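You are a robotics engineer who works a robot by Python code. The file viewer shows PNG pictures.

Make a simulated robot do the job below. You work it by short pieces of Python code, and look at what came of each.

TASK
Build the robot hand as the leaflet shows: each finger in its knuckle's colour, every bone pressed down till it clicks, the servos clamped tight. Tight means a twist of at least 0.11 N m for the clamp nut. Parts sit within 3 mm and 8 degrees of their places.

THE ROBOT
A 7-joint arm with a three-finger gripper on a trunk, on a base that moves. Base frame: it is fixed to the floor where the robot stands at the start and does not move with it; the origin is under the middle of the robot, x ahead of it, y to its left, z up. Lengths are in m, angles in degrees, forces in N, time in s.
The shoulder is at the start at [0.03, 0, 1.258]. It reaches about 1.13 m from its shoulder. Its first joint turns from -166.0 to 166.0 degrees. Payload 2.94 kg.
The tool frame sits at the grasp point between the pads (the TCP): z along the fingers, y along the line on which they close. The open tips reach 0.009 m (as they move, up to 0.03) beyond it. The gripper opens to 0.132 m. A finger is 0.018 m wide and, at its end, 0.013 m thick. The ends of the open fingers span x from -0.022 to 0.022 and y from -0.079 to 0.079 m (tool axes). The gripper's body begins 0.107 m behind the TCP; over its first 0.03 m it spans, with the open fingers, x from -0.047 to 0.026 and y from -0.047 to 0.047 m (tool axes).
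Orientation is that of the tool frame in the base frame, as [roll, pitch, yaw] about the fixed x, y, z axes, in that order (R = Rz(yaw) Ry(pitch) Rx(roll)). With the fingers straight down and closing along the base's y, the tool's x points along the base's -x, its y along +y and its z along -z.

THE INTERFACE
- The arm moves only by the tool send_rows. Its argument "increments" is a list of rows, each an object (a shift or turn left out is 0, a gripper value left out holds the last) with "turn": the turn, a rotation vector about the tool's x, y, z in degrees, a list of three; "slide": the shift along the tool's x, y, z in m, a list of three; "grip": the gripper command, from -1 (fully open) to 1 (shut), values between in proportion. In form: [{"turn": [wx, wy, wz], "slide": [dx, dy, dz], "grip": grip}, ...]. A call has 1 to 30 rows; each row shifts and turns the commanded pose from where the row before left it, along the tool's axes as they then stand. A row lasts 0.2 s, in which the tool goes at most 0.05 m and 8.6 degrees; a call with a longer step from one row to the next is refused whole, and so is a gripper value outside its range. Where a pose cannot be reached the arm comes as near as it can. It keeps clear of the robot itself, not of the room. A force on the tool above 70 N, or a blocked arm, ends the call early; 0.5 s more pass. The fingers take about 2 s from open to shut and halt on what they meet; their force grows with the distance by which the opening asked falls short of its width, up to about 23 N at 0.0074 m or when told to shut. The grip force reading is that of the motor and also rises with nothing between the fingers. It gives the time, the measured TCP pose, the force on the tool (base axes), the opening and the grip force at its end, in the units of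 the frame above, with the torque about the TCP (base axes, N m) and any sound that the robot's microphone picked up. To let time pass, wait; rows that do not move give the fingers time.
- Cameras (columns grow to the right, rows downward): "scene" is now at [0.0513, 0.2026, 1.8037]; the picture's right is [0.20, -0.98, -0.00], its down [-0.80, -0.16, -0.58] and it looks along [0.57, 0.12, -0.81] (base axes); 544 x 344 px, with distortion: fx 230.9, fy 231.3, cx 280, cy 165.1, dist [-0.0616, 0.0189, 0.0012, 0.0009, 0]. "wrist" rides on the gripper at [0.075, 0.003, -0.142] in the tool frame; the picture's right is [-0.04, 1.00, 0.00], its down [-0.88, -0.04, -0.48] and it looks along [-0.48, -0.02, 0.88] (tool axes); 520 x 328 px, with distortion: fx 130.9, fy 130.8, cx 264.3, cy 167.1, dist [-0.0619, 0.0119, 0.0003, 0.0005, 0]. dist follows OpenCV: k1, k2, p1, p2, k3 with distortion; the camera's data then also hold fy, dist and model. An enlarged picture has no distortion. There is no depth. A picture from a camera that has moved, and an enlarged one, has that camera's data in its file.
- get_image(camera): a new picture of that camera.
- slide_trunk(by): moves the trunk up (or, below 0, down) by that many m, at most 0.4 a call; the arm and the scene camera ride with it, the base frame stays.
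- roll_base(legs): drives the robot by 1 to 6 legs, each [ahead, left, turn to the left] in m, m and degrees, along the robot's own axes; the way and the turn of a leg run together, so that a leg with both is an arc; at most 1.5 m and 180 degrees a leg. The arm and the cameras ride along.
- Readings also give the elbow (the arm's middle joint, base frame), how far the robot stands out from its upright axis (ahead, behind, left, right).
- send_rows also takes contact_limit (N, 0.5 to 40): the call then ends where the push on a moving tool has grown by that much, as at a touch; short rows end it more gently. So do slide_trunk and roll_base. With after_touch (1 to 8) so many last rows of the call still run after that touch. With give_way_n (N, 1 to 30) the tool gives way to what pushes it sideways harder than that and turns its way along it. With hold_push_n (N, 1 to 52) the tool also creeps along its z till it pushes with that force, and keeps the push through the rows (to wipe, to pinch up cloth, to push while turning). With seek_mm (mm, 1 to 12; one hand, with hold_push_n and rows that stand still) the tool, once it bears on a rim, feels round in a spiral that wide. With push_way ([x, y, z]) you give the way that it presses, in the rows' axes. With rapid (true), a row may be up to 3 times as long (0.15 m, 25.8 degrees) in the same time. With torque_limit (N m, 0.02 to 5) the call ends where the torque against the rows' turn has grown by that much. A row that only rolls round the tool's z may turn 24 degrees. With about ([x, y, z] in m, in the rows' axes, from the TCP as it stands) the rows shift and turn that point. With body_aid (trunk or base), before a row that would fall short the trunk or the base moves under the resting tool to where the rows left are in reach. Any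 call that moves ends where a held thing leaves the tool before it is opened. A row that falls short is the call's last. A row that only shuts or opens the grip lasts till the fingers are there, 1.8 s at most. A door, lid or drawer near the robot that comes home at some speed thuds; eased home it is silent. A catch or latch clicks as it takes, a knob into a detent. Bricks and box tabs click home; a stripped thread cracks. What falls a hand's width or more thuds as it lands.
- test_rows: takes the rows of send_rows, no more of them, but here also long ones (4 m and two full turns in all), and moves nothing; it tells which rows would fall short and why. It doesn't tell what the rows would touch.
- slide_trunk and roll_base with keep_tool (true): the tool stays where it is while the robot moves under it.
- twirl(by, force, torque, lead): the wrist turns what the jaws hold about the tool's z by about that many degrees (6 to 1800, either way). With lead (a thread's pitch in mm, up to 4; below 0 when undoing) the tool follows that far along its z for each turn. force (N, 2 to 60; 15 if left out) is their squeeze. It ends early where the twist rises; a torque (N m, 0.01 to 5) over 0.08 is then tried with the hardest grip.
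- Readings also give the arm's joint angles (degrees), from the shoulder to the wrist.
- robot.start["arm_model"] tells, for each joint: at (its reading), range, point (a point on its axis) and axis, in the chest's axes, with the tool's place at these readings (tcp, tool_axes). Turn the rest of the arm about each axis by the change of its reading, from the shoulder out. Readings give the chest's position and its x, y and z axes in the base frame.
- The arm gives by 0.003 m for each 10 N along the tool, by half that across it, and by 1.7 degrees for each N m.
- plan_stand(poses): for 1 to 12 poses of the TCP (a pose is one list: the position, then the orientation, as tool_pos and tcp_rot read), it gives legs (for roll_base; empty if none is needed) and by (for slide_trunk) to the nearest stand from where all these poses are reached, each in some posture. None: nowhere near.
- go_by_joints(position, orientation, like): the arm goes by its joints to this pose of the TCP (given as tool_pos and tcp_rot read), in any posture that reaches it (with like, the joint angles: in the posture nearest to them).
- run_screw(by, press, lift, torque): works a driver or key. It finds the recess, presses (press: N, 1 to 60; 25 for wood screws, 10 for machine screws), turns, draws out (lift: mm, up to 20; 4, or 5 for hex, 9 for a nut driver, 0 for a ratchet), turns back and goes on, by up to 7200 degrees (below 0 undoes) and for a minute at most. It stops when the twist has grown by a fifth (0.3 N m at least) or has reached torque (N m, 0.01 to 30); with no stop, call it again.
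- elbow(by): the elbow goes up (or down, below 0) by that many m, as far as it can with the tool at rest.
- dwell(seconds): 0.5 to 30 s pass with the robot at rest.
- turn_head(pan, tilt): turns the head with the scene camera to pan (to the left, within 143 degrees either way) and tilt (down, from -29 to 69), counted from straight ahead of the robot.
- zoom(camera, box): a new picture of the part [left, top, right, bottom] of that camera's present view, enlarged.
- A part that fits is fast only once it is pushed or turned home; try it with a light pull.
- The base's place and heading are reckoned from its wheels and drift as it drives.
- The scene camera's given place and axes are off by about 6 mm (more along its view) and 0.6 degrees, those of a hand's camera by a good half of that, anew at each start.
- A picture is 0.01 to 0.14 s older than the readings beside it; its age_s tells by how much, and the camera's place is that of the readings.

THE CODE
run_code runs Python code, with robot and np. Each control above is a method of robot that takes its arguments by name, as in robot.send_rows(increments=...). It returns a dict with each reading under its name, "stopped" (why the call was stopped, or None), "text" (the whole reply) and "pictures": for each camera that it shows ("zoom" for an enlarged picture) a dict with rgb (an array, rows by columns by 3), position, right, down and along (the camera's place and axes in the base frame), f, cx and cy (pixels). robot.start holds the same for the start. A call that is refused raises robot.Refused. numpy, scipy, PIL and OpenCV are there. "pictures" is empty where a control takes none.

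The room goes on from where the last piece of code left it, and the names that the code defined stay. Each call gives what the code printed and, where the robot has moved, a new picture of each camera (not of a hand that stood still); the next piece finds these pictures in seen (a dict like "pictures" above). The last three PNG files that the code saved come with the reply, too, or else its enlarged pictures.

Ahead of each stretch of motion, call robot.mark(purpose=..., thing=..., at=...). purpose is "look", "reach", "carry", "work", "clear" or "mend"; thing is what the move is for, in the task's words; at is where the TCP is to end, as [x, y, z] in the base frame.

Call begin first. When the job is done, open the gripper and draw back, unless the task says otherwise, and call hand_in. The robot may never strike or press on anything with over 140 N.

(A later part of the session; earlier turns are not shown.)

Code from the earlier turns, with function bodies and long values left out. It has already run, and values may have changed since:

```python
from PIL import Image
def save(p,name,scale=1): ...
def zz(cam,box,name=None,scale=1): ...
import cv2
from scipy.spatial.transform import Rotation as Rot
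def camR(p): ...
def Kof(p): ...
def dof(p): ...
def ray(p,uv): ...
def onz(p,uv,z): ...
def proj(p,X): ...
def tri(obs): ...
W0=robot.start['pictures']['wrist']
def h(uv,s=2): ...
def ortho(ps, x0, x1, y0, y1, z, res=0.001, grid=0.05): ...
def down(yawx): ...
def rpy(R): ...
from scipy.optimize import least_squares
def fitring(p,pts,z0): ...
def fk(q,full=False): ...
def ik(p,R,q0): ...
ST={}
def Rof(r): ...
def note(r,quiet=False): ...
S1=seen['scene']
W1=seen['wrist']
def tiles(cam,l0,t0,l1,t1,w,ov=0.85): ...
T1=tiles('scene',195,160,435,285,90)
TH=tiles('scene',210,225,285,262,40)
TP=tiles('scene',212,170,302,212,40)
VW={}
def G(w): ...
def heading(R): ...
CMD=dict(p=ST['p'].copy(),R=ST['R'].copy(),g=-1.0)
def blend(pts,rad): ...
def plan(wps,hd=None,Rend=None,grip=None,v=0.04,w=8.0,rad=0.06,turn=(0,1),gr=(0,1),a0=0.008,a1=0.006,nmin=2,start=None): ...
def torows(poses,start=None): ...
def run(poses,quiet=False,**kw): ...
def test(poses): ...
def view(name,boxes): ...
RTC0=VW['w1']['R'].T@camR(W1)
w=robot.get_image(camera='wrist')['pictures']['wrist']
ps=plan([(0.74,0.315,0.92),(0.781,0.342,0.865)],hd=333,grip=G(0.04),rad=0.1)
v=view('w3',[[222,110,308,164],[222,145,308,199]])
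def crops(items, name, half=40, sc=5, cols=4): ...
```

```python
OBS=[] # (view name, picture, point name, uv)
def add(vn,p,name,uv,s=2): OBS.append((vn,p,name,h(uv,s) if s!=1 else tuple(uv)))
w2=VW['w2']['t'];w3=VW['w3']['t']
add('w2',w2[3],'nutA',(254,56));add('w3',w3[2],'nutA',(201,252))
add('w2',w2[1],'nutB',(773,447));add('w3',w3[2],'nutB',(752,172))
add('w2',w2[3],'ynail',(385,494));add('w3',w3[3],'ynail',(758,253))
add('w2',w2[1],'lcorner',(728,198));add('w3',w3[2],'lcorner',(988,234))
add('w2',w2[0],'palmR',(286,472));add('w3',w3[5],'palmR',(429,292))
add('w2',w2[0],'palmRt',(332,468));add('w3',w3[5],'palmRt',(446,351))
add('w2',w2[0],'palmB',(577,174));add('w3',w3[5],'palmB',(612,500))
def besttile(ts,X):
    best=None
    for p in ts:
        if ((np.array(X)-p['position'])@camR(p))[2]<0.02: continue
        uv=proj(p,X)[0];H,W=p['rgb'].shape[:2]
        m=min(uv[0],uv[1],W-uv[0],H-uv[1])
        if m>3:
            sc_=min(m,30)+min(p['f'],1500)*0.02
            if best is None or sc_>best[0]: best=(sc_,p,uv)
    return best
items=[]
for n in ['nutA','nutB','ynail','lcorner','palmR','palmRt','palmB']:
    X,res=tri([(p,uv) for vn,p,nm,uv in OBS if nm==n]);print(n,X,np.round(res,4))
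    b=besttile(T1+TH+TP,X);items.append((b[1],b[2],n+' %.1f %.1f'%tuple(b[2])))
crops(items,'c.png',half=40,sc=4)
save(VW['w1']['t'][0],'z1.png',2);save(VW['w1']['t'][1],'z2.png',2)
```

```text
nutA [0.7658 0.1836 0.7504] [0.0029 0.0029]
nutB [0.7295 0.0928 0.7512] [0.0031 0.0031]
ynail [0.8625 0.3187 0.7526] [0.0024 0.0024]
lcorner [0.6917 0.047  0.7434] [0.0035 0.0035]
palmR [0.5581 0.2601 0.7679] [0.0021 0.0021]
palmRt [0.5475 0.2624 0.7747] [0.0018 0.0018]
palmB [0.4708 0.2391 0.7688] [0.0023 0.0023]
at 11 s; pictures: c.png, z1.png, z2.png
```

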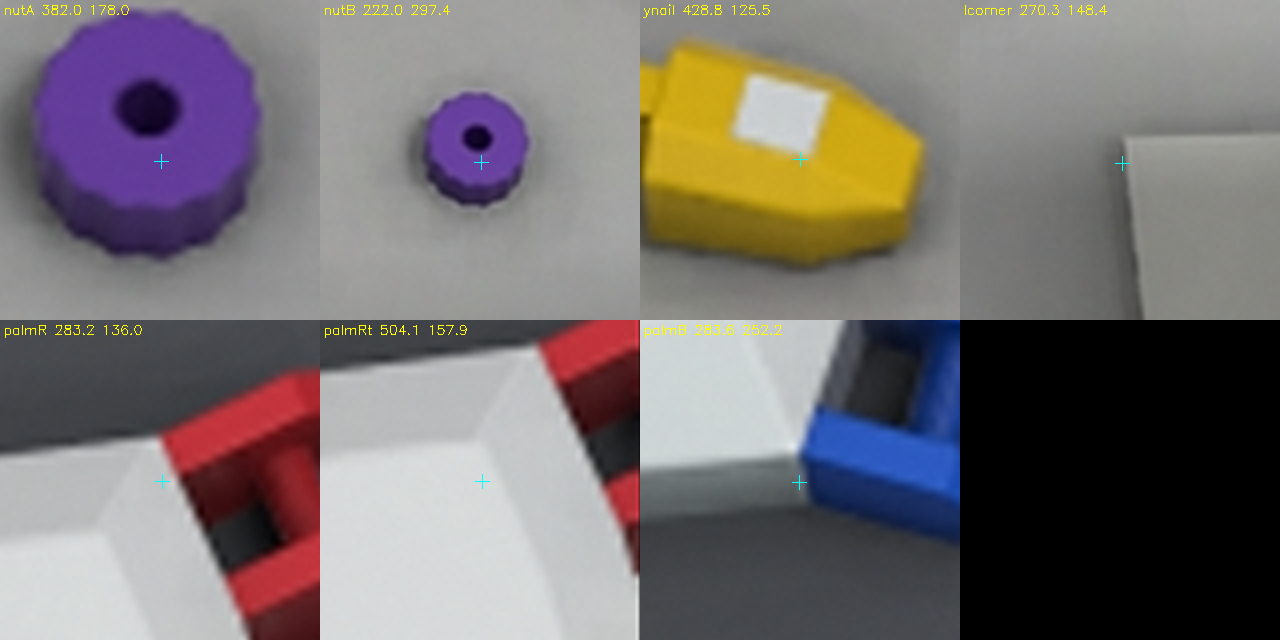

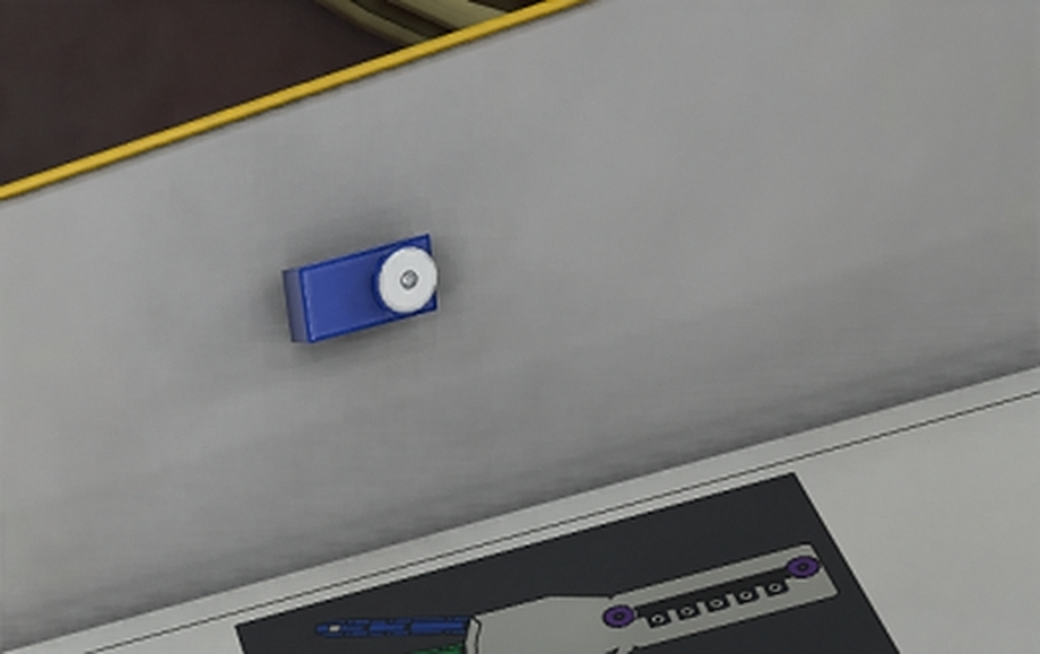

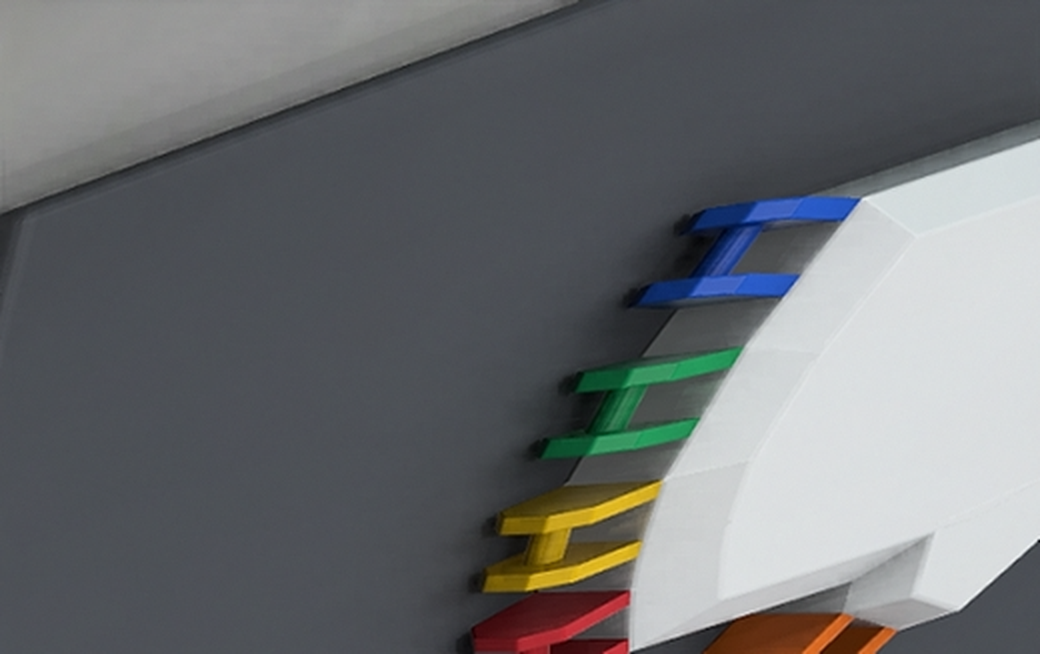

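```python
def fromcrop(item,xy,idx,half=40,sc=4,cols=4):
    p,uv,_=item;u0,v0=int(round(uv[0]))-half,int(round(uv[1]))-half
    x=xy[0]-(idx%cols)*2*half*sc;y=xy[1]-(idx//cols)*2*half*sc
    return ((x-(sc-1)/2)/sc+u0,(y-(sc-1)/2)/sc+v0)
for i,(n,xy) in enumerate([('nutA',(148,107)),('nutB',(477.5,137.5)),('ynail',(781,115)),('lcorner',(1126,137)),('palmR',(160,436)),('palmRt',(478,440)),('palmB',(799,452))]):
    add('S1',items[i][0],n,fromcrop(items[i],xy,i),1)
w1=VW['w1']['t']
add('w1',w1[1],'palmB',(862,198));add('w1',w1[1],'palmBt',(914,237));add('w2',w2[0],'palmBt',(570,232))
add('w1',w1[1],'palmR',(631,651));add('w1',w1[1],'palmRt',(719,601))
add('w1',w1[0],'fhorn',(408.5,279.5))
def horn(p,uv0):
    im=p['rgb'].astype(float);m=(im.min(2)>150)&(im[...,2]-im[...,0]<25)
    yy,xx=np.mgrid[:im.shape[0],:im.shape[1]];return m,xx,yy
X=onz(w1[0],h((408.5,279.5)),0.78);b=besttile(T1,X)
it=[(b[1],b[2],'fh')]
X=onz(S1,(235,185),0.77)
b2=besttile(T1+TP,(0.828,0.446,0.775));it.append((b2[1],b2[2],'s2'))
b3=besttile(w3,(0.826,0.446,0.772));it.append((b3[1],b3[2],'s2w'))
crops(it,'c.png',half=40,sc=4)
CAL=dict(w=np.zeros(6),s=np.zeros(6),v={})
def corr(p,c,dv=None):
    q=dict(p);R=camR(p);pos=np.array(p['position'],float)+R@c[3:]*0.001
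    R=R@Rot.from_rotvec(np.radians(c[:3])).as_matrix()
    if dv is not None:
        R=Rot.from_rotvec(np.radians(dv[:3])).as_matrix()@R;pos=pos+dv[3:]*0.001
    q['position']=pos;q['right'],q['down'],q['along']=R[:,0],R[:,1],R[:,2];return q
def bundle(extra=None,sv=(0.05,0.25),verbose=True):
    vns=sorted({o[0] for o in OBS});pn=sorted({o[2] for o in OBS if sum(k[2]==o[2] for k in OBS)>1})
    obs=[o for o in OBS if o[2] in pn]
    X0=np.array([tri([(p,uv) for vn,p,nm,uv in obs if nm==n])[0] for n in pn])
    Rs=[camR(o[1]) for o in obs];ns=[np.array([(o[3][0]-o[1]['cx'])/o[1]['f'],(o[3][1]-o[1]['cy'])/o[1]['f']]) for o in obs]
    def f(x):
        cw,cs=x[:6],x[6:12];dv=x[12:12+6*len(vns)].reshape(-1,6);X=x[12+6*len(vns):].reshape(-1,3)*0.001
        res=[]
        Rw=Rot.from_rotvec(np.radians(cw[:3])).as_matrix();Rsc=Rot.from_rotvec(np.radians(cs[:3])).as_matrix()
        Rv=Rot.from_rotvec(np.radians(dv[:,:3])).as_matrix()
        for (vn,p,nm,uv),R,n_ in zip(obs,Rs,ns):
            sc_=vn[0]=='S';c=cs if sc_ else cw;k=vns.index(vn)
            pos=p['position']+R@c[3:]*0.001+dv[k,3:]*0.001;Rr=Rv[k]@R@(Rsc if sc_ else Rw)
            Xc=(X[pn.index(nm)]-pos)@Rr
            res.append((Xc[:2]/Xc[2]-n_)*min(p['f'],1400)/0.7)
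        out=np.r_[np.concatenate(res),cw[:3]/0.4,cw[3:]/4,cs[:3]/0.6,cs[3:]/8,(dv[:,:3]/sv[0]).ravel(),(dv[:,3:]/sv[1]).ravel()]
        if extra: out=np.r_[out,extra(dict(zip(pn,X)))]
        return out
    s=least_squares(f,np.r_[np.zeros(12+6*len(vns)),X0.ravel()*1000],loss='soft_l1',f_scale=2)
    x=s.x;CAL['w']=x[:6];CAL['s']=x[6:12];CAL['v']=dict(zip(vns,x[12:12+6*len(vns)].reshape(-1,6)));CAL['X']=dict(zip(pn,x[12+6*len(vns):].reshape(-1,3)*0.001))
    sd=np.sqrt(np.diag(np.linalg.inv(s.jac.T@s.jac)))
    if verbose:
        print('wrist',CAL['w'].round(2),'sd',sd[:6].round(2));print('scene',CAL['s'].round(2),'sd',sd[6:12].round(2))
        for k in vns:print(k,CAL['v'][k].round(2))
        for k in pn:print(k,CAL['X'][k])
        rr=s.fun[:2*len(obs)].reshape(-1,2);print('rms',np.sqrt((rr**2).mean()),[(o[0],o[2],r_.round(1)) for o,r_ in zip(obs,rr) if np.abs(r_).max()>1.8])
bundle(lambda X:[(X['nutA'][2]-X['nutB'][2])/0.0002,(X['palmR'][2]-X['palmB'][2])/0.0002,(X['palmRt'][2]-X['palmBt'][2])/0.0002])
```

```text
wrist [-0.29 -0.4  -0.06  0.52  4.77 -1.07] sd [0.13 0.11 0.07 0.67 2.28 3.52]
scene [ 0.12 -0.08  0.65  1.29  4.89 13.79] sd [0.28 0.25 0.18 5.19 5.65 4.56]
S1 [ 0.   -0.   -0.    0.   -0.   -0.01]
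w1 [-0.03 -0.   -0.01  0.02 -0.02 -0.04]
w2 [-0.    0.01  0.02 -0.03  0.02 -0.02]
w3 [-0.01  0.01 -0.02  0.01  0.    0.07]
lcorner [0.6916 0.053  0.7511]
nutA [0.765  0.1877 0.7594]
nutB [0.7289 0.0984 0.7593]
palmB [0.4742 0.2429 0.7757]
palmBt [0.482  0.2499 0.7819]
palmR [0.5609 0.2635 0.7757]
palmRt [0.5505 0.2657 0.782 ]
ynail [0.8592 0.3196 0.7645]
rms 0.43528782529153204 []
at 11 s; pictures: c.png
```

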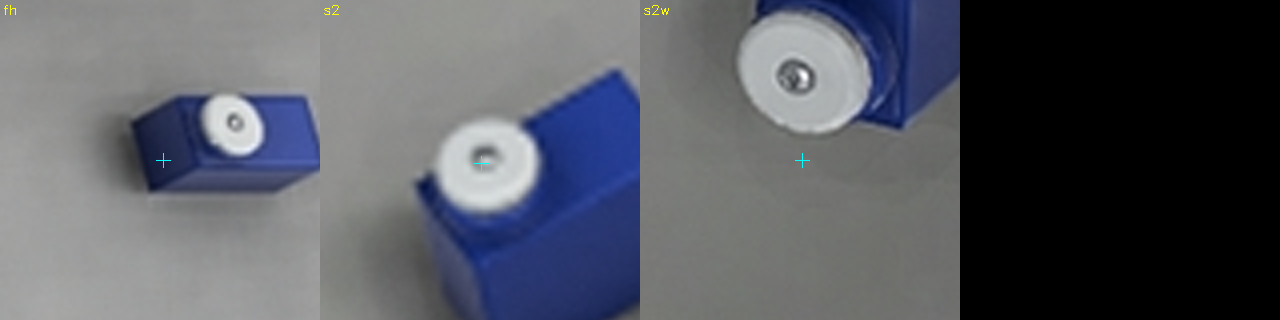

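```python
add('S1',it[0][0],'fhorn',fromcrop(it[0],(235,123),0),1)
add('S1',it[1][0],'s2horn',fromcrop(it[1],(486.5,159),1),1)
add('w3',it[2][0],'s2horn',fromcrop(it[2],(796,77),2),1)
EX=lambda X:[(X['nutA'][2]-X['nutB'][2])/0.0002,(X['palmR'][2]-X['palmB'][2])/0.0002,(X['palmRt'][2]-X['palmBt'][2])/0.0002,(X['fhorn'][2]-X['s2horn'][2])/0.0003]
bundle(EX)
def CW(p,vn=None): return corr(p,CAL['w'],CAL['v'].get(vn))
def CS(p): return corr(p,CAL['s'])
def intool(p,v):
    # camera expressed in the tool frame, with the mean mount
    q=dict(p);q['position']=PTC.copy();q['right'],q['down'],q['along']=RTC.T;return corr(q,CAL['w'])
Ps=[(VW[k]['full']['position']-VW[k]['p'])@VW[k]['R'] for k in VW]+[(W0['position']-np.array(robot.start['tool_pos']))@Rof(robot.start)]
Rs=[VW[k]['R'].T@camR(VW[k]['full']) for k in VW]+[Rof(robot.start).T@camR(W0)]
PTC=np.mean(Ps,0);RTC=Rot.from_matrix(Rs).mean().as_matrix();print(PTC,RTC)
def onplane(p,uv,n,d):
    o,r_=ray(p,uv);return o+r_*(d-o@np.array(n))/(r_@np.array(n))
q0=intool(w3[0],None);q1=intool(w3[1],None);print('true cam in tool',q0['position'])
print('single pad tip near corner (x=+9)',onplane(q0,h((345,451)),(1,0,0),0.009),onplane(q0,h((345,451)),(0,1,0),-0.02))
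print('single pad tip far corner (x=-9)',onplane(q0,h((358,590)),(1,0,0),-0.009),onplane(q0,h((358,590)),(0,1,0),-0.02))
print('right pad tip near corner (x=22)',onplane(q0,h((693,328)),(1,0,0),0.022),onplane(q0,h((693,328)),(0,1,0),0.02))
print('right pad tip (x=4)',onplane(q0,h((692,478)),(1,0,0),0.004),onplane(q0,h((692,478)),(0,1,0),0.02))
print('right pad2 tip (x=-4)',onplane(q0,h((691,541)),(1,0,0),-0.004),onplane(q0,h((691,541)),(0,1,0),0.02))
print('right pad2 tip (x=-22)',onplane(q1,h((690,230)),(1,0,0),-0.022),onplane(q1,h((690,230)),(0,1,0),0.02))
def big(p,box,name,sc=6):
    x0,y0,x1,y1=box
    M=np.array([[sc,0,-x0*sc+(sc-1)/2],[0,sc,-y0*sc+(sc-1)/2]],float)
    im=cv2.warpAffine(p['rgb'].astype(np.uint8),M,(int((x1-x0)*sc),int((y1-y0)*sc)),flags=cv2.INTER_CUBIC)
    Image.fromarray(im).save(name);return lambda xy:((xy[0]-(sc-1)/2)/sc+x0,(xy[1]-(sc-1)/2)/sc+y0)
B1=big(w2[1],(45,65,195,175),'z1.png',7)
B2=big(w3[0],(185,35,290,225),'z2.png',5)
save(w3[9],'z3.png',2)
```

```text
wrist [-0.31 -0.39 -0.06  0.47  4.71 -1.01] sd [0.13 0.08 0.07 0.6  2.08 3.5 ]
scene [ 0.11 -0.12  0.65  2.19  4.57 13.6 ] sd [0.26 0.21 0.13 4.32 5.24 3.79]
S1 [ 0.   -0.   -0.    0.   -0.   -0.01]
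w1 [-0.02 -0.   -0.01  0.01 -0.02 -0.04]
w2 [-0.    0.01  0.02 -0.02  0.02 -0.01]
w3 [-0.01  0.01 -0.02  0.01  0.    0.06]
fhorn [ 0.5286 -0.3147  0.7775]
lcorner [0.6917 0.0531 0.7511]
nutA [0.765  0.1878 0.7594]
nutB [0.7289 0.0985 0.7594]
palmB [0.4743 0.2429 0.7757]
palmBt [0.482  0.2499 0.782 ]
palmR [0.5609 0.2635 0.7757]
palmRt [0.5505 0.2657 0.782 ]
s2horn [0.8282 0.4443 0.7775]
ynail [0.8592 0.3196 0.7646]
rms 0.41042406323364505 []
[ 0.0742  0.0028 -0.1412] [[-0.0426 -0.8792 -0.4746]
 [ 0.9991 -0.0371 -0.0209]
 [ 0.0007 -0.4751  0.8799]]
true cam in tool [ 0.0706  0.0031 -0.1444]
single pad tip near corner (x=+9) [ 0.009  -0.0205  0.0288] [ 0.0104 -0.02    0.0249]
single pad tip far corner (x=-9) [-0.009  -0.0207  0.0289] [-0.0067 -0.02    0.024 ]
right pad tip near corner (x=22) [0.022  0.02   0.0282] [0.022  0.02   0.0283]
right pad tip (x=4) [0.004  0.0201 0.0286] [0.0044 0.02   0.0275]
right pad2 tip (x=-4) [-0.004   0.0201  0.0285] [-0.0037  0.02    0.0279]
right pad2 tip (x=-22) [-0.022   0.0204  0.0337] [-0.0198  0.02    0.0296]
at 11 s; pictures: z1.png, z2.png, z3.png
```

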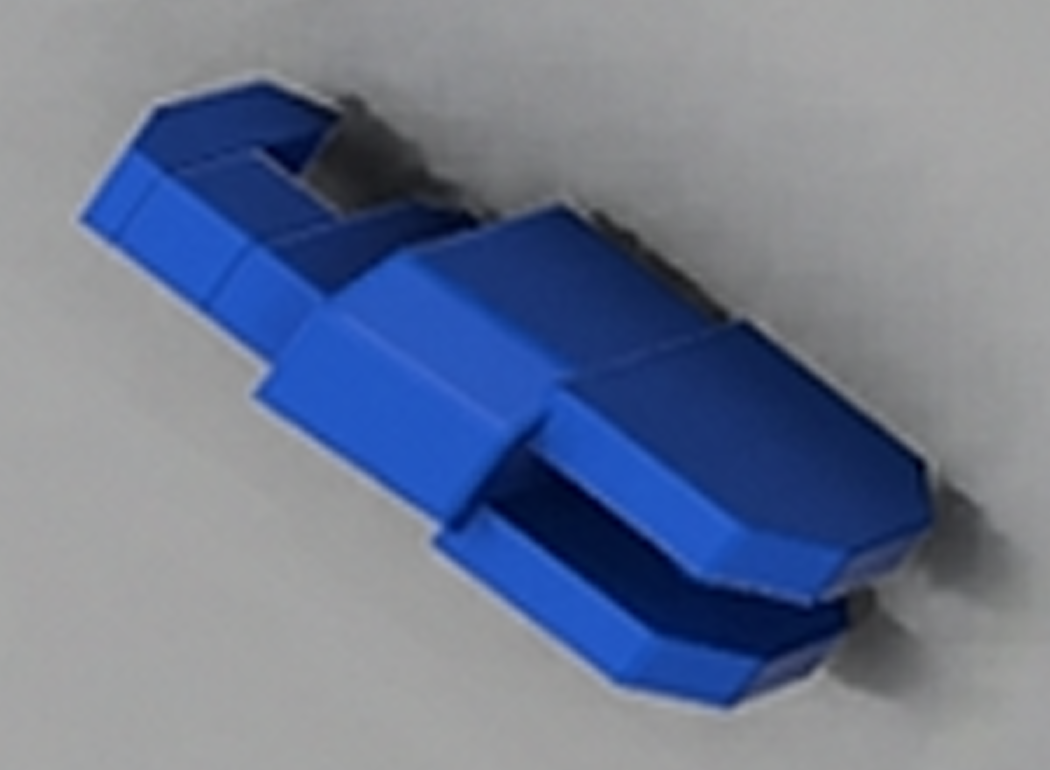

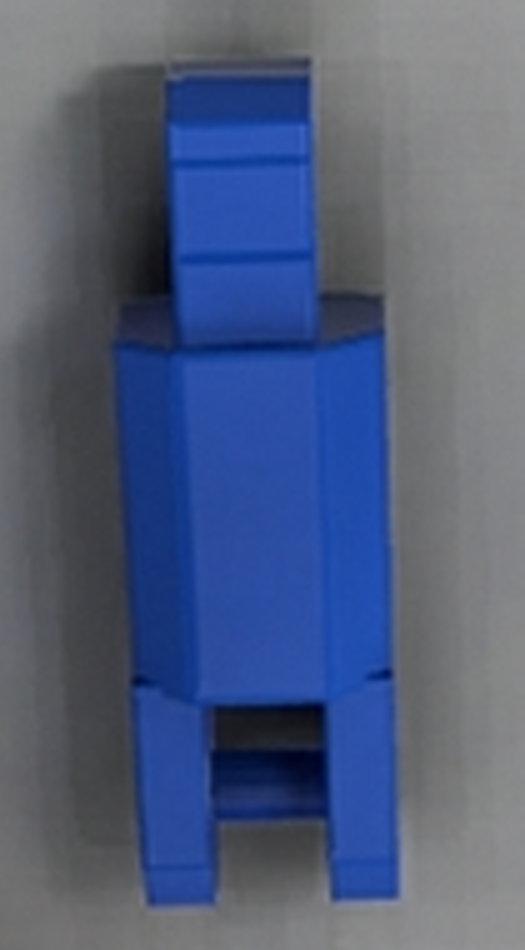

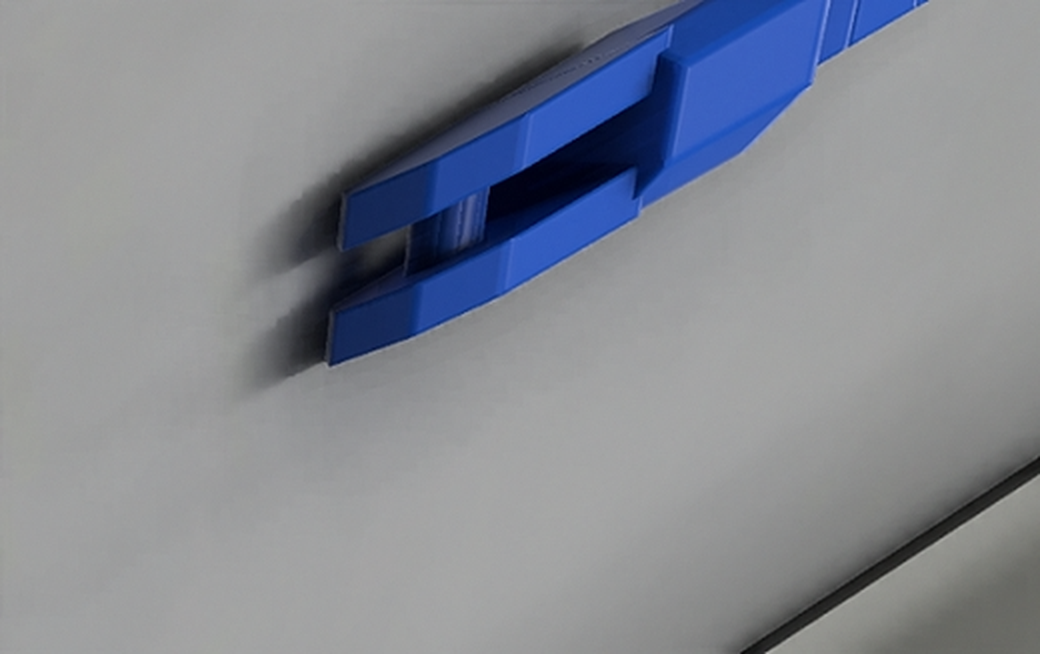

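```python
c3=CW(w3[0],'w3');c2=CW(w2[3],'w2')
# rough sizes from the top view
for nm,pa,pb,z in [('body top len',(246,347),(261,698),.764),('body top w',(178,348),(320,347),.764),('body w',(115,342),(386,340),.760),('tongue w',(170,124),(308,122),.762),('tongue top',(240,123),(246,340),.762),('bridge',(240,160),(243,258),.762),('bridge to body',(243,258),(246,342),.762),('fork w',(133,686),(394,682),.763),('gap',(214,780),(328,780),.763),('cheek flat',(175,686),(180,863),.763),('pin d',(270,750),(270,820),.756)]:
    A=onz(c3,B2(pa),z);B=onz(c3,B2(pb),z);print(nm,round(np.linalg.norm(A-B)*1000,2),((A+B)/2).round(4))
print('pin',onz(c3,B2((270,785)),.756),'slot',onz(c3,B2((241.5,209)),.762))
from scipy.spatial import ConvexHull
def prismY(prof,y0,y1): return np.array([(x,y,z) for y in(y0,y1) for x,z in prof],float)
def octX(x,W,H,cy,cz): return [(x,sy*a,sz*b) for sy in(1,-1) for sz in(1,-1) for a,b in((W/2,H/2-cz),(W/2-cy,H/2))]
D=dict(W=16.5,H=16.,cy=4.,cz=4.,x0=9.,x1=9.,Wt=8.,Ht=13.,xt=6.5,ct=2.5,sl=2.8,st=2.6,gap=8.8,Wf=16.8,Hf=14.,xf=7.,cf=4.,cfz=4.,rp=2.5)
def tongue(d):
    a,b=d['Wt']/2,d['Ht']/2
    return [prismY([(-d['sl'],b),(-d['xt']+d['ct'],b),(-d['xt'],b-d['ct']),(-d['xt'],-b+d['ct']),(-d['xt']+d['ct'],-b),(-d['sl'],-b)],-a,a),
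            prismY([(-d['sl'],b),(d['sl'],b),(d['sl'],d['st']),(-d['sl'],d['st'])],-a,a),
            prismY([(d['sl'],b),(d['x0'],b),(d['x0'],-b),(d['sl'],-b)],-a,a)]
def fork(d,L,back):
    b=d['Hf']/2;prof=[(L-back,b),(L+d['xf']-d['cf'],b),(L+d['xf'],b-d['cfz']),(L+d['xf'],-b+d['cfz']),(L+d['xf']-d['cf'],-b),(L-back,-b)]
    pin=[(L+d['rp']*np.cos(t),d['rp']*np.sin(t)) for t in np.arange(16)*np.pi/8]
    return [prismY(prof,d['gap']/2,d['Wf']/2),prismY(prof,-d['Wf']/2,-d['gap']/2),prismY(pin,-d['gap']/2,d['gap']/2)]
def bone(d):
    L=d['L']
    return [np.array(octX(d['x0'],d['W'],d['H'],d['cy'],d['cz'])+octX(L-d['x1'],d['W'],d['H'],d['cy'],d['cz']))]+tongue(d)+fork(d,L,d['x1'])
def topo(V):
    hl=ConvexHull(V);eq=hl.equations;E={}
    for i,s_ in enumerate(hl.simplices):
        for k in range(3):
            j=hl.neighbors[i][k]
            if eq[i,:3]@eq[j,:3]<0.9995:
                e=tuple(sorted(np.delete(s_,k)));E[e]=(eq[i,:3],eq[j,:3])
    return E,np.unique(eq.round(7),axis=0)
def blocked(o,X,eqs,eps=0.15):
    # segment from X to camera o passes through a convex piece (mm units)
    d=o-X;n=np.linalg.norm(d,axis=1,keepdims=True);d=d/n;out=np.zeros(len(X),bool)
    for eq in eqs:
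        a=X@eq[:,:3].T+eq[:,3]+0.03;b=d@eq[:,:3].T
        with np.errstate(divide='ignore',invalid='ignore'):
            t=-a/b
        t0=np.max(np.where(b<0,t,-1e9),1);t1=np.min(np.where(b>0,t,1e9),1)
        out|=(t1>np.maximum(t0,0)+eps)&(t0<n[:,0])
    return out
def poseM(d):
    R=Rot.from_euler('xyz',[d.get('roll',0),d.get('pitch',0),d['yaw']],degrees=True).as_matrix();return R,np.array([d['x'],d['y'],d['z']])
def pin_(p,X):
    Xc=(X*0.001-p['position'])@p['_R'];return Xc[:,:2]/Xc[:,2:]*p['f']+[p['cx'],p['cy']]
HUE=dict(blue=222,green=145,yellow=50,red=355,orange=22,servo=230,purple=270)
def prep(p):
    p['_R']=camR(p)
    if '_lab' not in p:
        im=p['rgb'].astype(np.float32)/255
        lab=cv2.cvtColor(im,cv2.COLOR_RGB2LAB);lab[...,0]*=0.8
        p['_lab']=cv2.GaussianBlur(lab,(0,0),0.7);p['_hsv']=cv2.cvtColor(cv2.GaussianBlur(im,(0,0),0.7),cv2.COLOR_RGB2HSV)
    return p
def samp(im,uv):
    sh=uv.shape[:-1];u=uv.reshape(-1,2).astype(np.float32)
    out=[cv2.remap(im,u[i:i+30000,0][:,None],u[i:i+30000,1][:,None],cv2.INTER_LINEAR,borderMode=cv2.BORDER_REPLICATE)[:,0] for i in range(0,len(u),30000)]
    return np.concatenate(out).reshape(sh+(-1,))
def samples(fn,d,p,occ=(),step=0.8):
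    Vs=fn(d);R,t=poseM(d);o=(p['position']*1000-t)@R
    tp=[topo(V) for V in Vs];eqs=[e for _,e in tp];off=np.cumsum([0]+[len(V) for V in Vs]);I=[];J=[];Tt=[]
    for k,(E,_) in enumerate(tp):
        for (i,j),(n1,n2) in E.items():
            w_=o-(Vs[k][i]+Vs[k][j])/2;f1,f2=n1@w_>0,n2@w_>0
            if not(f1 or f2):continue
            if f1 and f2 and n1@n2>0.88:continue
            ln=np.linalg.norm(Vs[k][i]-Vs[k][j]);m=int(ln/step)
            if m<1:continue
            for tt in (np.arange(m)+0.5)/m:
                if min(tt,1-tt)*ln>0.35:I.append(off[k]+i);J.append(off[k]+j);Tt.append(tt)
    I,J,Tt=np.array(I),np.array(J),np.array(Tt)[:,None];V=np.vstack(Vs);X=V[I]*(1-Tt)+V[J]*Tt
    ok=~blocked(o,X,eqs);Xw=X@R.T+t
    if len(occ): ok&=~blocked(p['position']*1000,Xw,occ)
    ok&=((Xw*0.001-p['position'])@p['_R'])[:,2]>0.02
    uv=pin_(p,Xw);H,W=p['rgb'].shape[:2];ok&=(uv[:,0]>3)&(uv[:,1]>3)&(uv[:,0]<W-4)&(uv[:,1]<H-4)
    e=pin_(p,V[J]@R.T+t)-pin_(p,V[I]@R.T+t);ln=np.linalg.norm(e,axis=1);ok&=ln>2.5
    n=np.stack([-e[:,1],e[:,0]],1)/np.maximum(ln,1e-9)[:,None]
    return I[ok],J[ok],Tt[ok],uv[ok],n[ok]
def search(p,uv,n,rad,col,thr=1.2):
    s=np.arange(-rad-1,rad+1.01,0.5);P=uv[:,None]+n[:,None]*s[None,:,None]
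    tg=np.stack([n[:,1],-n[:,0]],1)[:,None]
    c=(samp(p['_lab'],P)+samp(p['_lab'],P+tg)+samp(p['_lab'],P-tg))/3
    g=np.linalg.norm(c[:,2:]-c[:,:-2],axis=2);s=s[1:-1]
    pk=(g[:,1:-1]>=g[:,:-2])&(g[:,1:-1]>=g[:,2:]);sc=np.where(pk,np.minimum(g[:,1:-1],12)*np.exp(-0.5*(s[1:-1]/(rad*0.75))**2),0)
    if col is not None:
        hs=samp(p['_hsv'],P);isc=(np.abs((hs[...,0]-HUE[col]+180)%360-180)<16)&(hs[...,1]>(0.72 if col=='yellow' else 0.45))
        isc=cv2.dilate(isc.astype(np.uint8),np.ones((1,9),np.uint8))>0;sc=sc*isc[:,2:-2]
    k=sc.argmax(1)+1;ii=np.arange(len(k));a,b,c_=g[ii,k-1],g[ii,k],g[ii,k+1]
    dd=s[k]+0.5*np.clip(0.5*(a-c_)/np.minimum(a-2*b+c_,-1e-6),-1,1)
    ok=(sc.max(1)>0)&(b>thr)
    return uv+n*dd[:,None],ok,np.sqrt(np.minimum(b,8)/8)
def fit(objs,free,shared=None,rads=(10,6,4,2.5,2),verbose=True,prior=None):
    """objs: dicts with fn,d (own params),pics,col,occ. free: per-object names; shared: dict of shared params to fit (names) in D-like dict"""
    sh_d,sh_n=shared if shared else ({},[])
    for ob in objs:
        for p in ob['pics']:prep(p)
    fr=[ob.get('free',free) for ob in objs];ini=np.array([sh_d[k] for k in sh_n]+[ob['d'][k] for ob,f_ in zip(objs,fr) for k in f_],float)
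    names=list(sh_n)+[k for f_ in fr for k in f_];x=ini.copy()
    pri=np.array([(prior or {}).get(k,1.0 if i<len(sh_n) else 10.) for i,k in enumerate(names)])
    def unpack(x):
        out=[];k=len(sh_n)
        for ob,f_ in zip(objs,fr):
            d={**ob.get('base',D),**sh_d,**dict(zip(sh_n,x)),**ob['d'],**dict(zip(f_,x[k:k+len(f_)]))};k+=len(f_);out.append(d)
        return out
    for rad in rads:
        M=[]
        for oi,(ob,d) in enumerate(zip(objs,unpack(x))):
            for p in ob['pics']:
                I,J,Tt,uv,n=samples(ob['fn'],d,p,p.get('occ',[])+ob.get('occ',[]))
                if len(I)<3:continue
                k=max(1,p['f']/(800 if p['position'][2]<1.5 else 1400))
                q,ok,wt=search(p,uv,n,rad*k,ob.get('col'))
                if ok.sum()>2:M.append((oi,p,I[ok],J[ok],Tt[ok],q[ok],n[ok],wt[ok]/k,len(I)))
        def f(x):
            ds=unpack(x);Vw=[]
            for ob,d in zip(objs,ds):
                R,t=poseM(d);Vw.append(np.vstack(ob['fn'](d))@R.T+t)
            return np.concatenate([((pin_(p,Vw[oi][I]*(1-Tt)+Vw[oi][J]*Tt)-q)*n).sum(1)*wt for oi,p,I,J,Tt,q,n,wt,_ in M]+[(x-ini)/pri*0.7])
        s=least_squares(f,x,loss='cauchy',f_scale=max(0.5,rad/4),max_nfev=25);x=s.x
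    ds=unpack(x)
    for k,val in zip(sh_n,x):sh_d[k]=float(val)
    for ob,d,f_ in zip(objs,ds,fr):
        for k in f_:ob['d'][k]=float(d[k])
        ob['full']=d
    if verbose:
        rr=s.fun[:-len(x)];print('n',len(rr),'of',sum(m[-1] for m in M),'med',np.median(np.abs(rr)).round(2),'inl',(np.abs(rr)<1).mean().round(2))
        if sh_n:print({k:round(sh_d[k],2) for k in sh_n})
        for ob in objs:print(ob.get('name'),{k:round(val,2) for k,val in ob['d'].items()})
    return ds
def show(pairs,name,size=400,cols=3):
    ims=[]
    for obs_,p in pairs:
        prep(p);obs_=obs_ if isinstance(obs_,list) else [obs_]
        U=[samples(ob['fn'],ob.get('full',{**ob.get('base',D),**ob['d']}),p,p.get('occ',[])+ob.get('occ',[]),0.5)[3] for ob in obs_];uv=np.vstack(U)
        if len(uv)==0:continue
        c=(uv.min(0)+uv.max(0))/2;hf=(uv.max(0)-uv.min(0)).max()/2+12;sc=size/(2*hf)
        im=cv2.warpAffine(p['rgb'].astype(np.uint8),np.array([[sc,0,size/2-c[0]*sc],[0,sc,size/2-c[1]*sc]]),(size,size),flags=cv2.INTER_CUBIC)
        for a in (uv-c)*sc+size/2:cv2.circle(im,(int(a[0]*16),int(a[1]*16)),12,(255,255,255),-1,cv2.LINE_AA,4)
        ims.append(im)
    cols=min(cols,len(ims))
    while len(ims)%cols: ims.append(np.zeros_like(ims[0]))
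    Image.fromarray(np.vstack([np.hstack(ims[i:i+cols]) for i in range(0,len(ims),cols)])).save(name)
```

```text
body top len 22.13 [0.7904 0.3444 0.764 ]
body top w 8.8 [0.8001 0.3391 0.764 ]
body w 17.05 [0.7997 0.3393 0.76  ]
tongue w 8.39 [0.8115 0.3331 0.762 ]
tongue top 12.85 [0.8059 0.3362 0.762 ]
bridge 5.77 [0.8071 0.3356 0.762 ]
bridge to body 5.05 [0.8024 0.3381 0.762 ]
fork w 16.93 [0.7811 0.3491 0.763 ]
gap 7.48 [0.7753 0.3519 0.763 ]
cheek flat 11.93 [0.7786 0.3571 0.763 ]
pin d 4.86 [0.7732 0.3534 0.756 ]
pin [0.7732 0.3534 0.756 ] slot [0.8071 0.3355 0.762 ]
at 11 s; pictures: none, as the robot has not moved
```

```python
def pics(X,views,scene=True,m=0.0):
    out=[]
    for vn in views:
        ts=[CW(p,vn) for p in VW[vn]['t']];b=besttile(ts,np.array(X)*0.001)
        if b:out.append(b[1])
    if scene:
        b=besttile([CS(p) for p in T1+TH+TP],np.array(X)*0.001)
        if b:out.append(b[1])
    return out
D.update(W=17,cy=4.1,x0=8,Wt=8.4,gap=7.4,Wf=17,sl=2.9,x1=8)
OB={}
OB['blue1']=dict(name='blue1',fn=bone,col='blue',d=dict(x=807.1,y=335.5,z=756,yaw=152.2,L=38.3),pics=pics((790,344,756),['w2','w3']))
OB['yellow1']=dict(name='yellow1',fn=bone,col='yellow',d=dict(x=803,y=263.5,z=756,yaw=172.5,L=50),pics=pics((780,267,756),['w2','w3']))
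os_=[OB['blue1'],OB['yellow1']]
fit(os_,['x','y','z','yaw','L'])
fit(os_,['x','y','z','yaw','L'],shared=(D,['W','H','cy','cz','x0','x1','Wt','Ht','xt','ct','sl','st','gap','Wf','Hf','xf','cf','cfz','rp']),rads=(5,4,3,2.5,2,2))
show([(ob,p) for ob in os_ for p in ob['pics']],'c.png',size=450)
```

```text
n 2689 of 3400 med 0.43 inl 0.82
blue1 {'x': 807.77, 'y': 335.01, 'z': 757.88, 'yaw': 152.09, 'L': 38.63}
yellow1 {'x': 802.86, 'y': 263.04, 'z': 756.85, 'yaw': 171.68, 'L': 50.29}
n 2945 of 3572 med 0.23 inl 0.91
{'W': 16.86, 'H': 18.98, 'cy': 3.5, 'cz': 3.79, 'x0': 9.33, 'x1': 8.44, 'Wt': 8.78, 'Ht': 16.44, 'xt': 5.88, 'ct': 2.09, 'sl': 3.81, 'st': 2.03, 'gap': 7.78, 'Wf': 17.01, 'Hf': 14.51, 'xf': 7.06, 'cf': 4.26, 'cfz': 4.05, 'rp': 2.36}
blue1 {'x': 808.68, 'y': 334.66, 'z': 756.3, 'yaw': 152.15, 'L': 39.98}
yellow1 {'x': 802.61, 'y': 262.45, 'z': 756.34, 'yaw': 170.96, 'L': 50.32}
at 11 s; pictures: c.png
```

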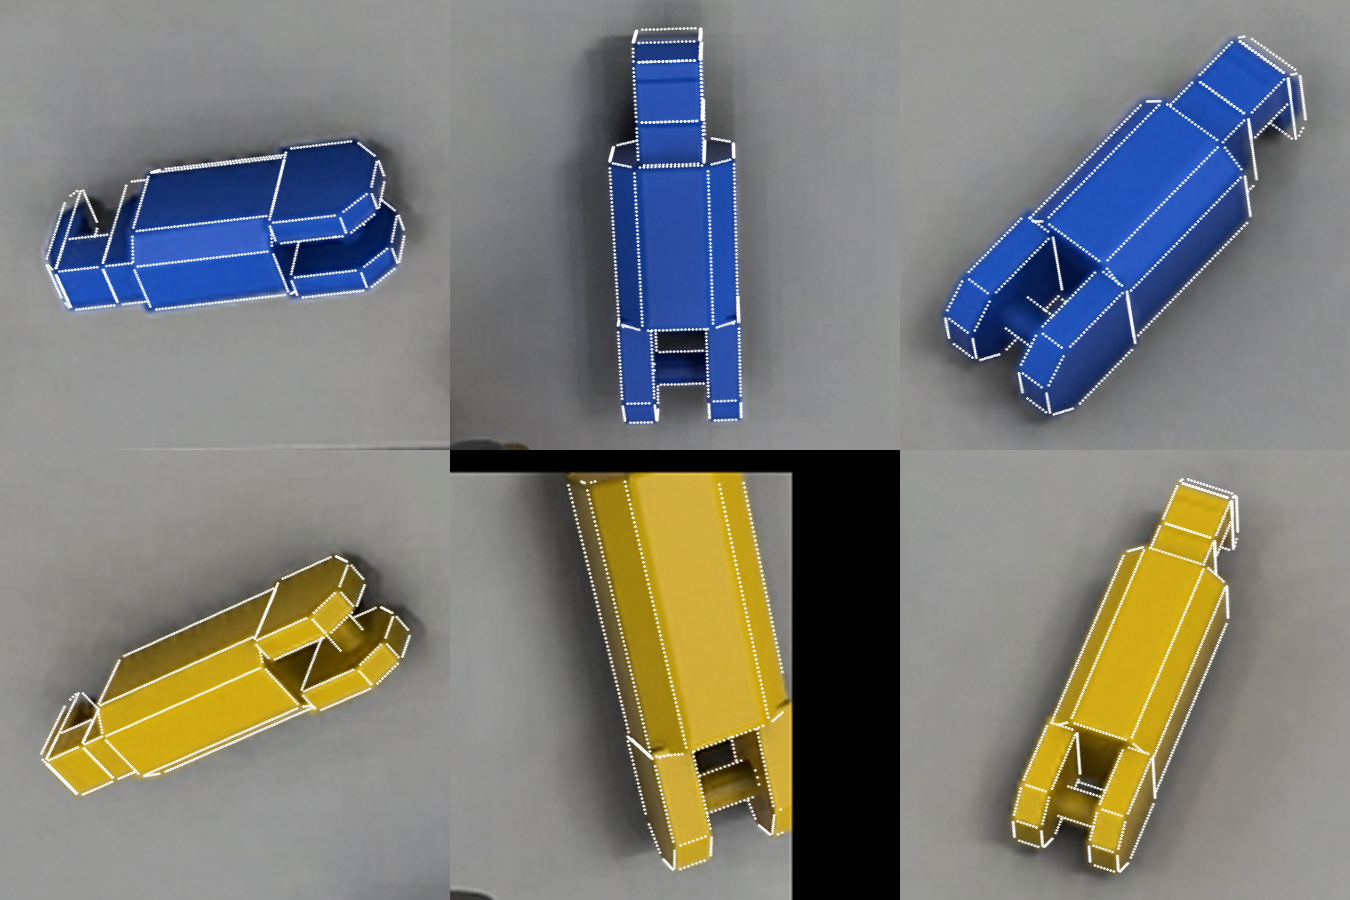

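```python
def maskof(fn,d,p,sc=2):
    R,t=poseM(d);H,W=p['rgb'].shape[:2];m=np.zeros((H*sc,W*sc),np.uint8)
    for V in fn(d):
        uv=(pin_(p,V@R.T+t)+0.5)*sc-0.5
        cv2.fillConvexPoly(m,cv2.convexHull(np.round(np.clip(uv,-1e5,1e5)*16).astype(np.int32)),1,cv2.LINE_8,4)
    return m
_samples=samples
def samples(fn,d,p,occ=(),step=0.8):
    I,J,Tt,uv,n=_samples(fn,d,p,occ,step)
    if len(I):
        m=maskof(fn,d,p).astype(np.float32)
        a=samp(m,(uv+1.5*n)*2+0.5)[:,0];b=samp(m,(uv-1.5*n)*2+0.5)[:,0];p['_outer']=np.minimum(a,b)<0.5
    return I,J,Tt,uv,n
def search(p,uv,n,rad,col,thr=1.2):
    s=np.arange(-rad-1,rad+1.01,0.5);P=uv[:,None]+n[:,None]*s[None,:,None]
    tg=np.stack([n[:,1],-n[:,0]],1)[:,None]
    c=(samp(p['_lab'],P)+samp(p['_lab'],P+tg)+samp(p['_lab'],P-tg))/3
    if col is not None: c[p['_outer'],:,0]*=0.25
    g=np.linalg.norm(c[:,2:]-c[:,:-2],axis=2);s=s[1:-1]
    pk=(g[:,1:-1]>=g[:,:-2])&(g[:,1:-1]>=g[:,2:]);sc=np.where(pk,np.minimum(g[:,1:-1],14)*np.exp(-0.5*(s[1:-1]/(rad*0.75))**2),0)
    if col is not None:
        hs=samp(p['_hsv'],P);isc=(np.abs((hs[...,0]-HUE[col]+180)%360-180)<16)&(hs[...,1]>(0.72 if col=='yellow' else 0.45))
        isc=cv2.dilate(isc.astype(np.uint8),np.ones((1,7),np.uint8))>0;sc=sc*isc[:,2:-2]
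    k=sc.argmax(1)+1;ii=np.arange(len(k));a,b,c_=g[ii,k-1],g[ii,k],g[ii,k+1]
    dd=s[k]+0.5*np.clip(0.5*(a-c_)/np.minimum(a-2*b+c_,-1e-6),-1,1)
    ok=(sc.max(1)>0)&(b>thr)
    return uv+n*dd[:,None],ok,np.sqrt(np.minimum(b,8)/8)
x=zz('wrist',[235,78,267,102],'z1.png',2)
x=zz('wrist',[380,22,424,58],'z2.png',2)
big(w2[2],(180,70,290,190),'z3.png',7)
```

```text
at 11 s; pictures: z1.png, z2.png, z3.png
```

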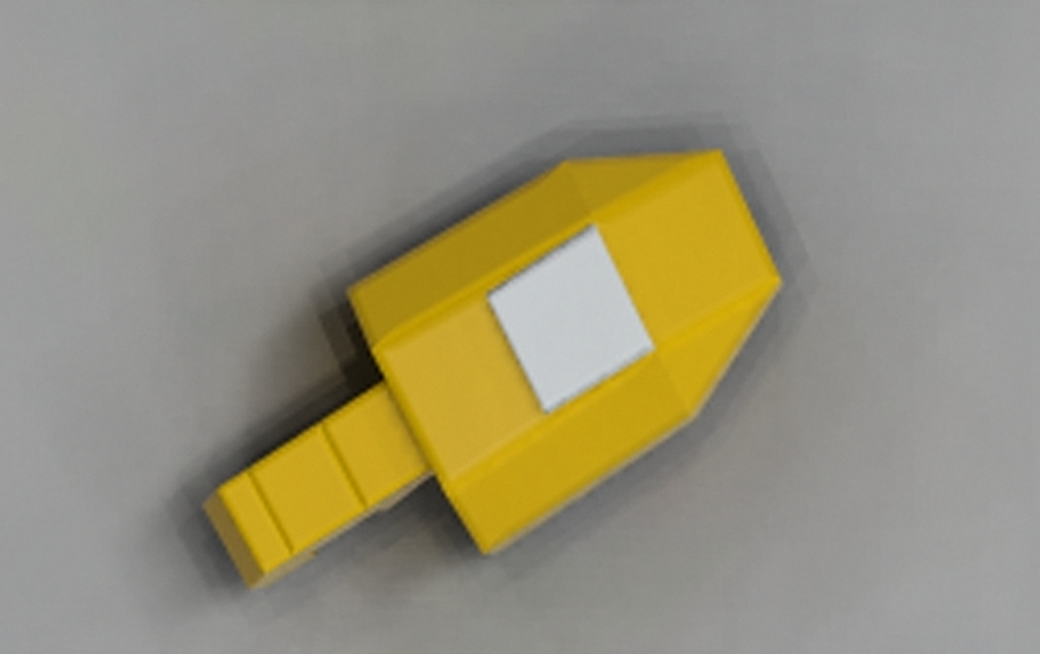

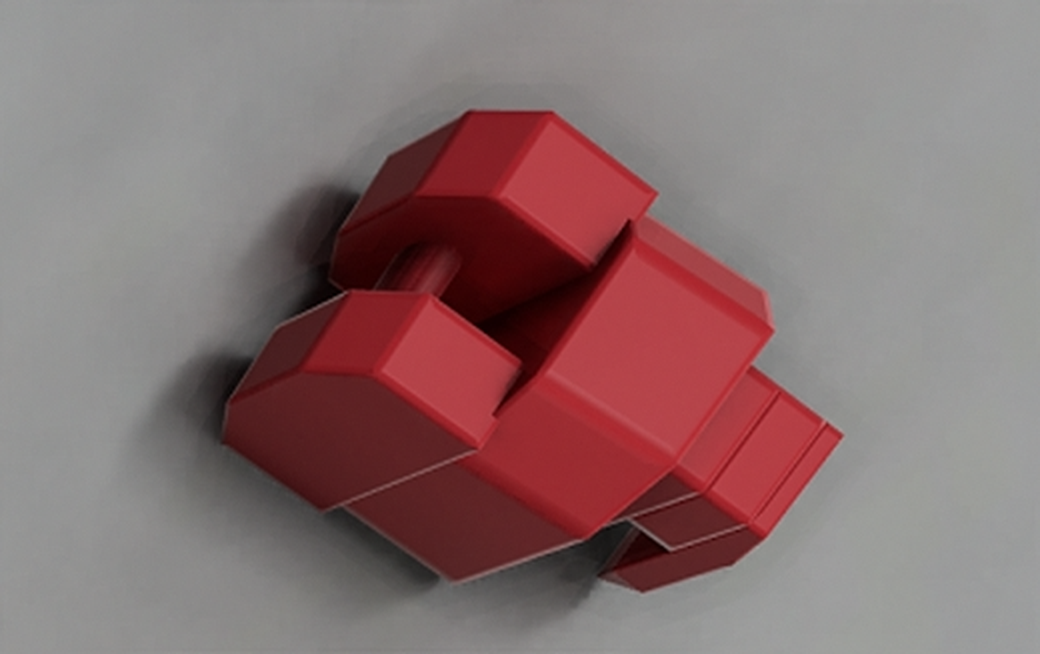

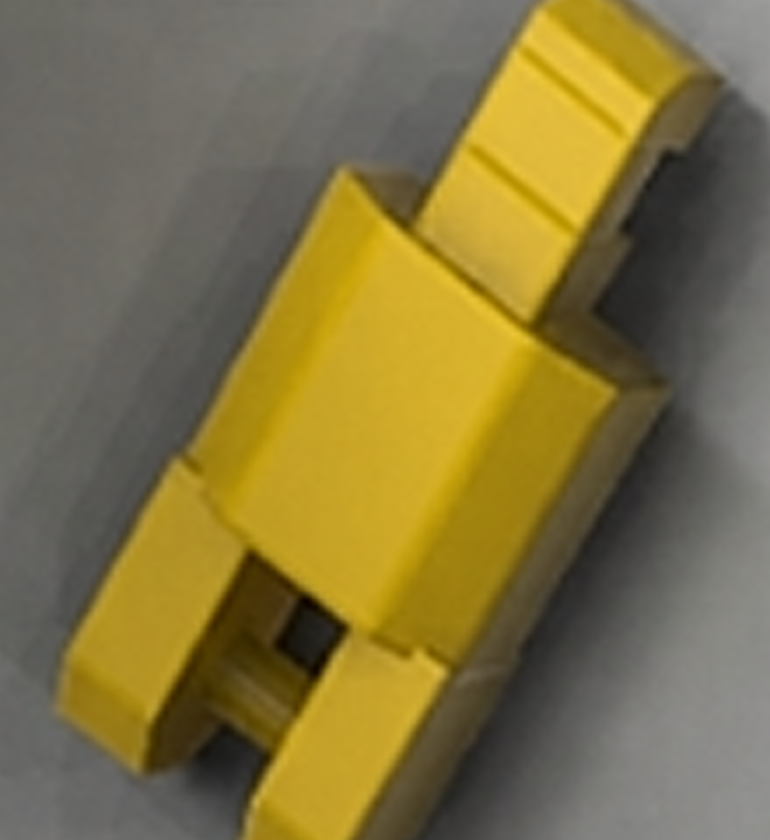

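```python
D.update(W=17,H=18.5,cy=3.8,cz=3.8,x0=8.3,x1=8.4,Wt=8.4,Ht=15,Hb=7,xt=6.5,ct=2.2,sl=2.85,st=2.6,gap=7.7,Wf=17,Hf=14.5,xf=7,cf=4.1,cfz=4.1,rp=2.45,cb=2.)
def tongue(d):
    a,b,bb=d['Wt']/2,d['Ht']/2,d['Hb']
    return [prismY([(-d['sl'],b),(-d['xt']+d['ct'],b),(-d['xt'],b-d['ct']),(-d['xt'],-bb+d['cb']),(-d['xt']+d['cb'],-bb),(-d['sl'],-bb)],-a,a),
            prismY([(-d['sl'],b),(d['sl'],b),(d['sl'],d['st']),(-d['sl'],d['st'])],-a,a),
            prismY([(d['sl'],b),(d['x0'],b),(d['x0'],-bb),(d['sl'],-bb)],-a,a)]
OB['blue1']['d'].update(x=807.5,y=335.3,L=38.8,z=756.3);OB['yellow1']['d'].update(x=801.8,y=262.6,L=49.5)
OB['yellow1']['pics'][1]=CW(w3[10],'w3')
fit(os_,['x','y','z','yaw','L'],rads=(4,3,2))
fit(os_,['x','y','z','yaw','L'],shared=(D,['W','H','cy','cz','x0','x1','Wt','Ht','Hb','cb','xt','ct','sl','st','gap','Wf','Hf','xf','cf','cfz','rp']),rads=(3,3,2.5,2,2,1.5))
show([(ob,p) for ob in os_ for p in ob['pics']],'c.png',size=450)
def knuckle(d): return fork(d,0,d['back'])
DK={**D,'gap':9.0,'back':7.0}
KN={}
for n,(x,y,yaw) in dict(blue=(481,232,-92),green=(508,231.5,-80),yellow=(535,237,-67),red=(558,252,-52),orange=(563,313,-15)).items():
    KN[n]=dict(name='k'+n,fn=knuckle,col=n,base=DK,d=dict(x=x,y=y,z=768,yaw=yaw),pics=pics((x,y,768),['w1','w2']))
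ks=list(KN.values())
fit(ks,['x','y','z','yaw'],rads=(14,10,6,4,2.5,2))
fit(ks,['x','y','z','yaw'],shared=(DK,['gap','Wf','Hf','xf','cf','cfz','rp','back']),rads=(3,2.5,2,2))
show([(ob,p) for ob in ks for p in ob['pics']],'c2.png',size=260,cols=6)
```

```text
n 2900 of 3804 med 0.32 inl 0.88
blue1 {'x': 807.72, 'y': 335.05, 'z': 756.45, 'yaw': 152.01, 'L': 38.9}
yellow1 {'x': 801.22, 'y': 262.8, 'z': 756.29, 'yaw': 171.03, 'L': 48.8}
n 2788 of 3761 med 0.23 inl 0.94
{'W': 16.84, 'H': 18.89, 'cy': 3.5, 'cz': 3.8, 'x0': 8.33, 'x1': 8.39, 'Wt': 8.83, 'Ht': 16.36, 'Hb': 2.67, 'cb': 8.94, 'xt': 7.06, 'ct': 2.16, 'sl': 2.78, 'st': 2.0, 'gap': 7.76, 'Wf': 17.02, 'Hf': 14.4, 'xf': 7.1, 'cf': 4.34, 'cfz': 4.0, 'rp': 2.41}
blue1 {'x': 807.73, 'y': 335.16, 'z': 756.33, 'yaw': 152.14, 'L': 38.87}
yellow1 {'x': 801.27, 'y': 262.7, 'z': 756.29, 'yaw': 170.92, 'L': 48.9}
n 2978 of 3563 med 0.36 inl 0.86
kblue {'x': 482.01, 'y': 233.26, 'z': 768.16, 'yaw': -93.79}
kgreen {'x': 509.84, 'y': 232.55, 'z': 767.95, 'yaw': -80.81}
kyellow {'x': 536.63, 'y': 237.7, 'z': 768.09, 'yaw': -67.63}
kred {'x': 560.07, 'y': 251.4, 'z': 768.02, 'yaw': -52.95}
korange {'x': 565.71, 'y': 313.75, 'z': 768.29, 'yaw': -14.51}
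n 3120 of 3598 med 0.31 inl 0.92
{'gap': 9.28, 'Wf': 17.07, 'Hf': 14.59, 'xf': 6.81, 'cf': 3.99, 'cfz': 3.9, 'rp': 2.25, 'back': 8.79}
kblue {'x': 482.03, 'y': 233.22, 'z': 767.96, 'yaw': -94.45}
kgreen {'x': 509.85, 'y': 232.39, 'z': 767.94, 'yaw': -80.6}
kyellow {'x': 536.65, 'y': 237.49, 'z': 768.2, 'yaw': -67.34}
kred {'x': 560.07, 'y': 251.02, 'z': 768.32, 'yaw': -52.89}
korange {'x': 565.99, 'y': 313.48, 'z': 768.36, 'yaw': -14.85}
at 11 s; pictures: c.png, c2.png
```

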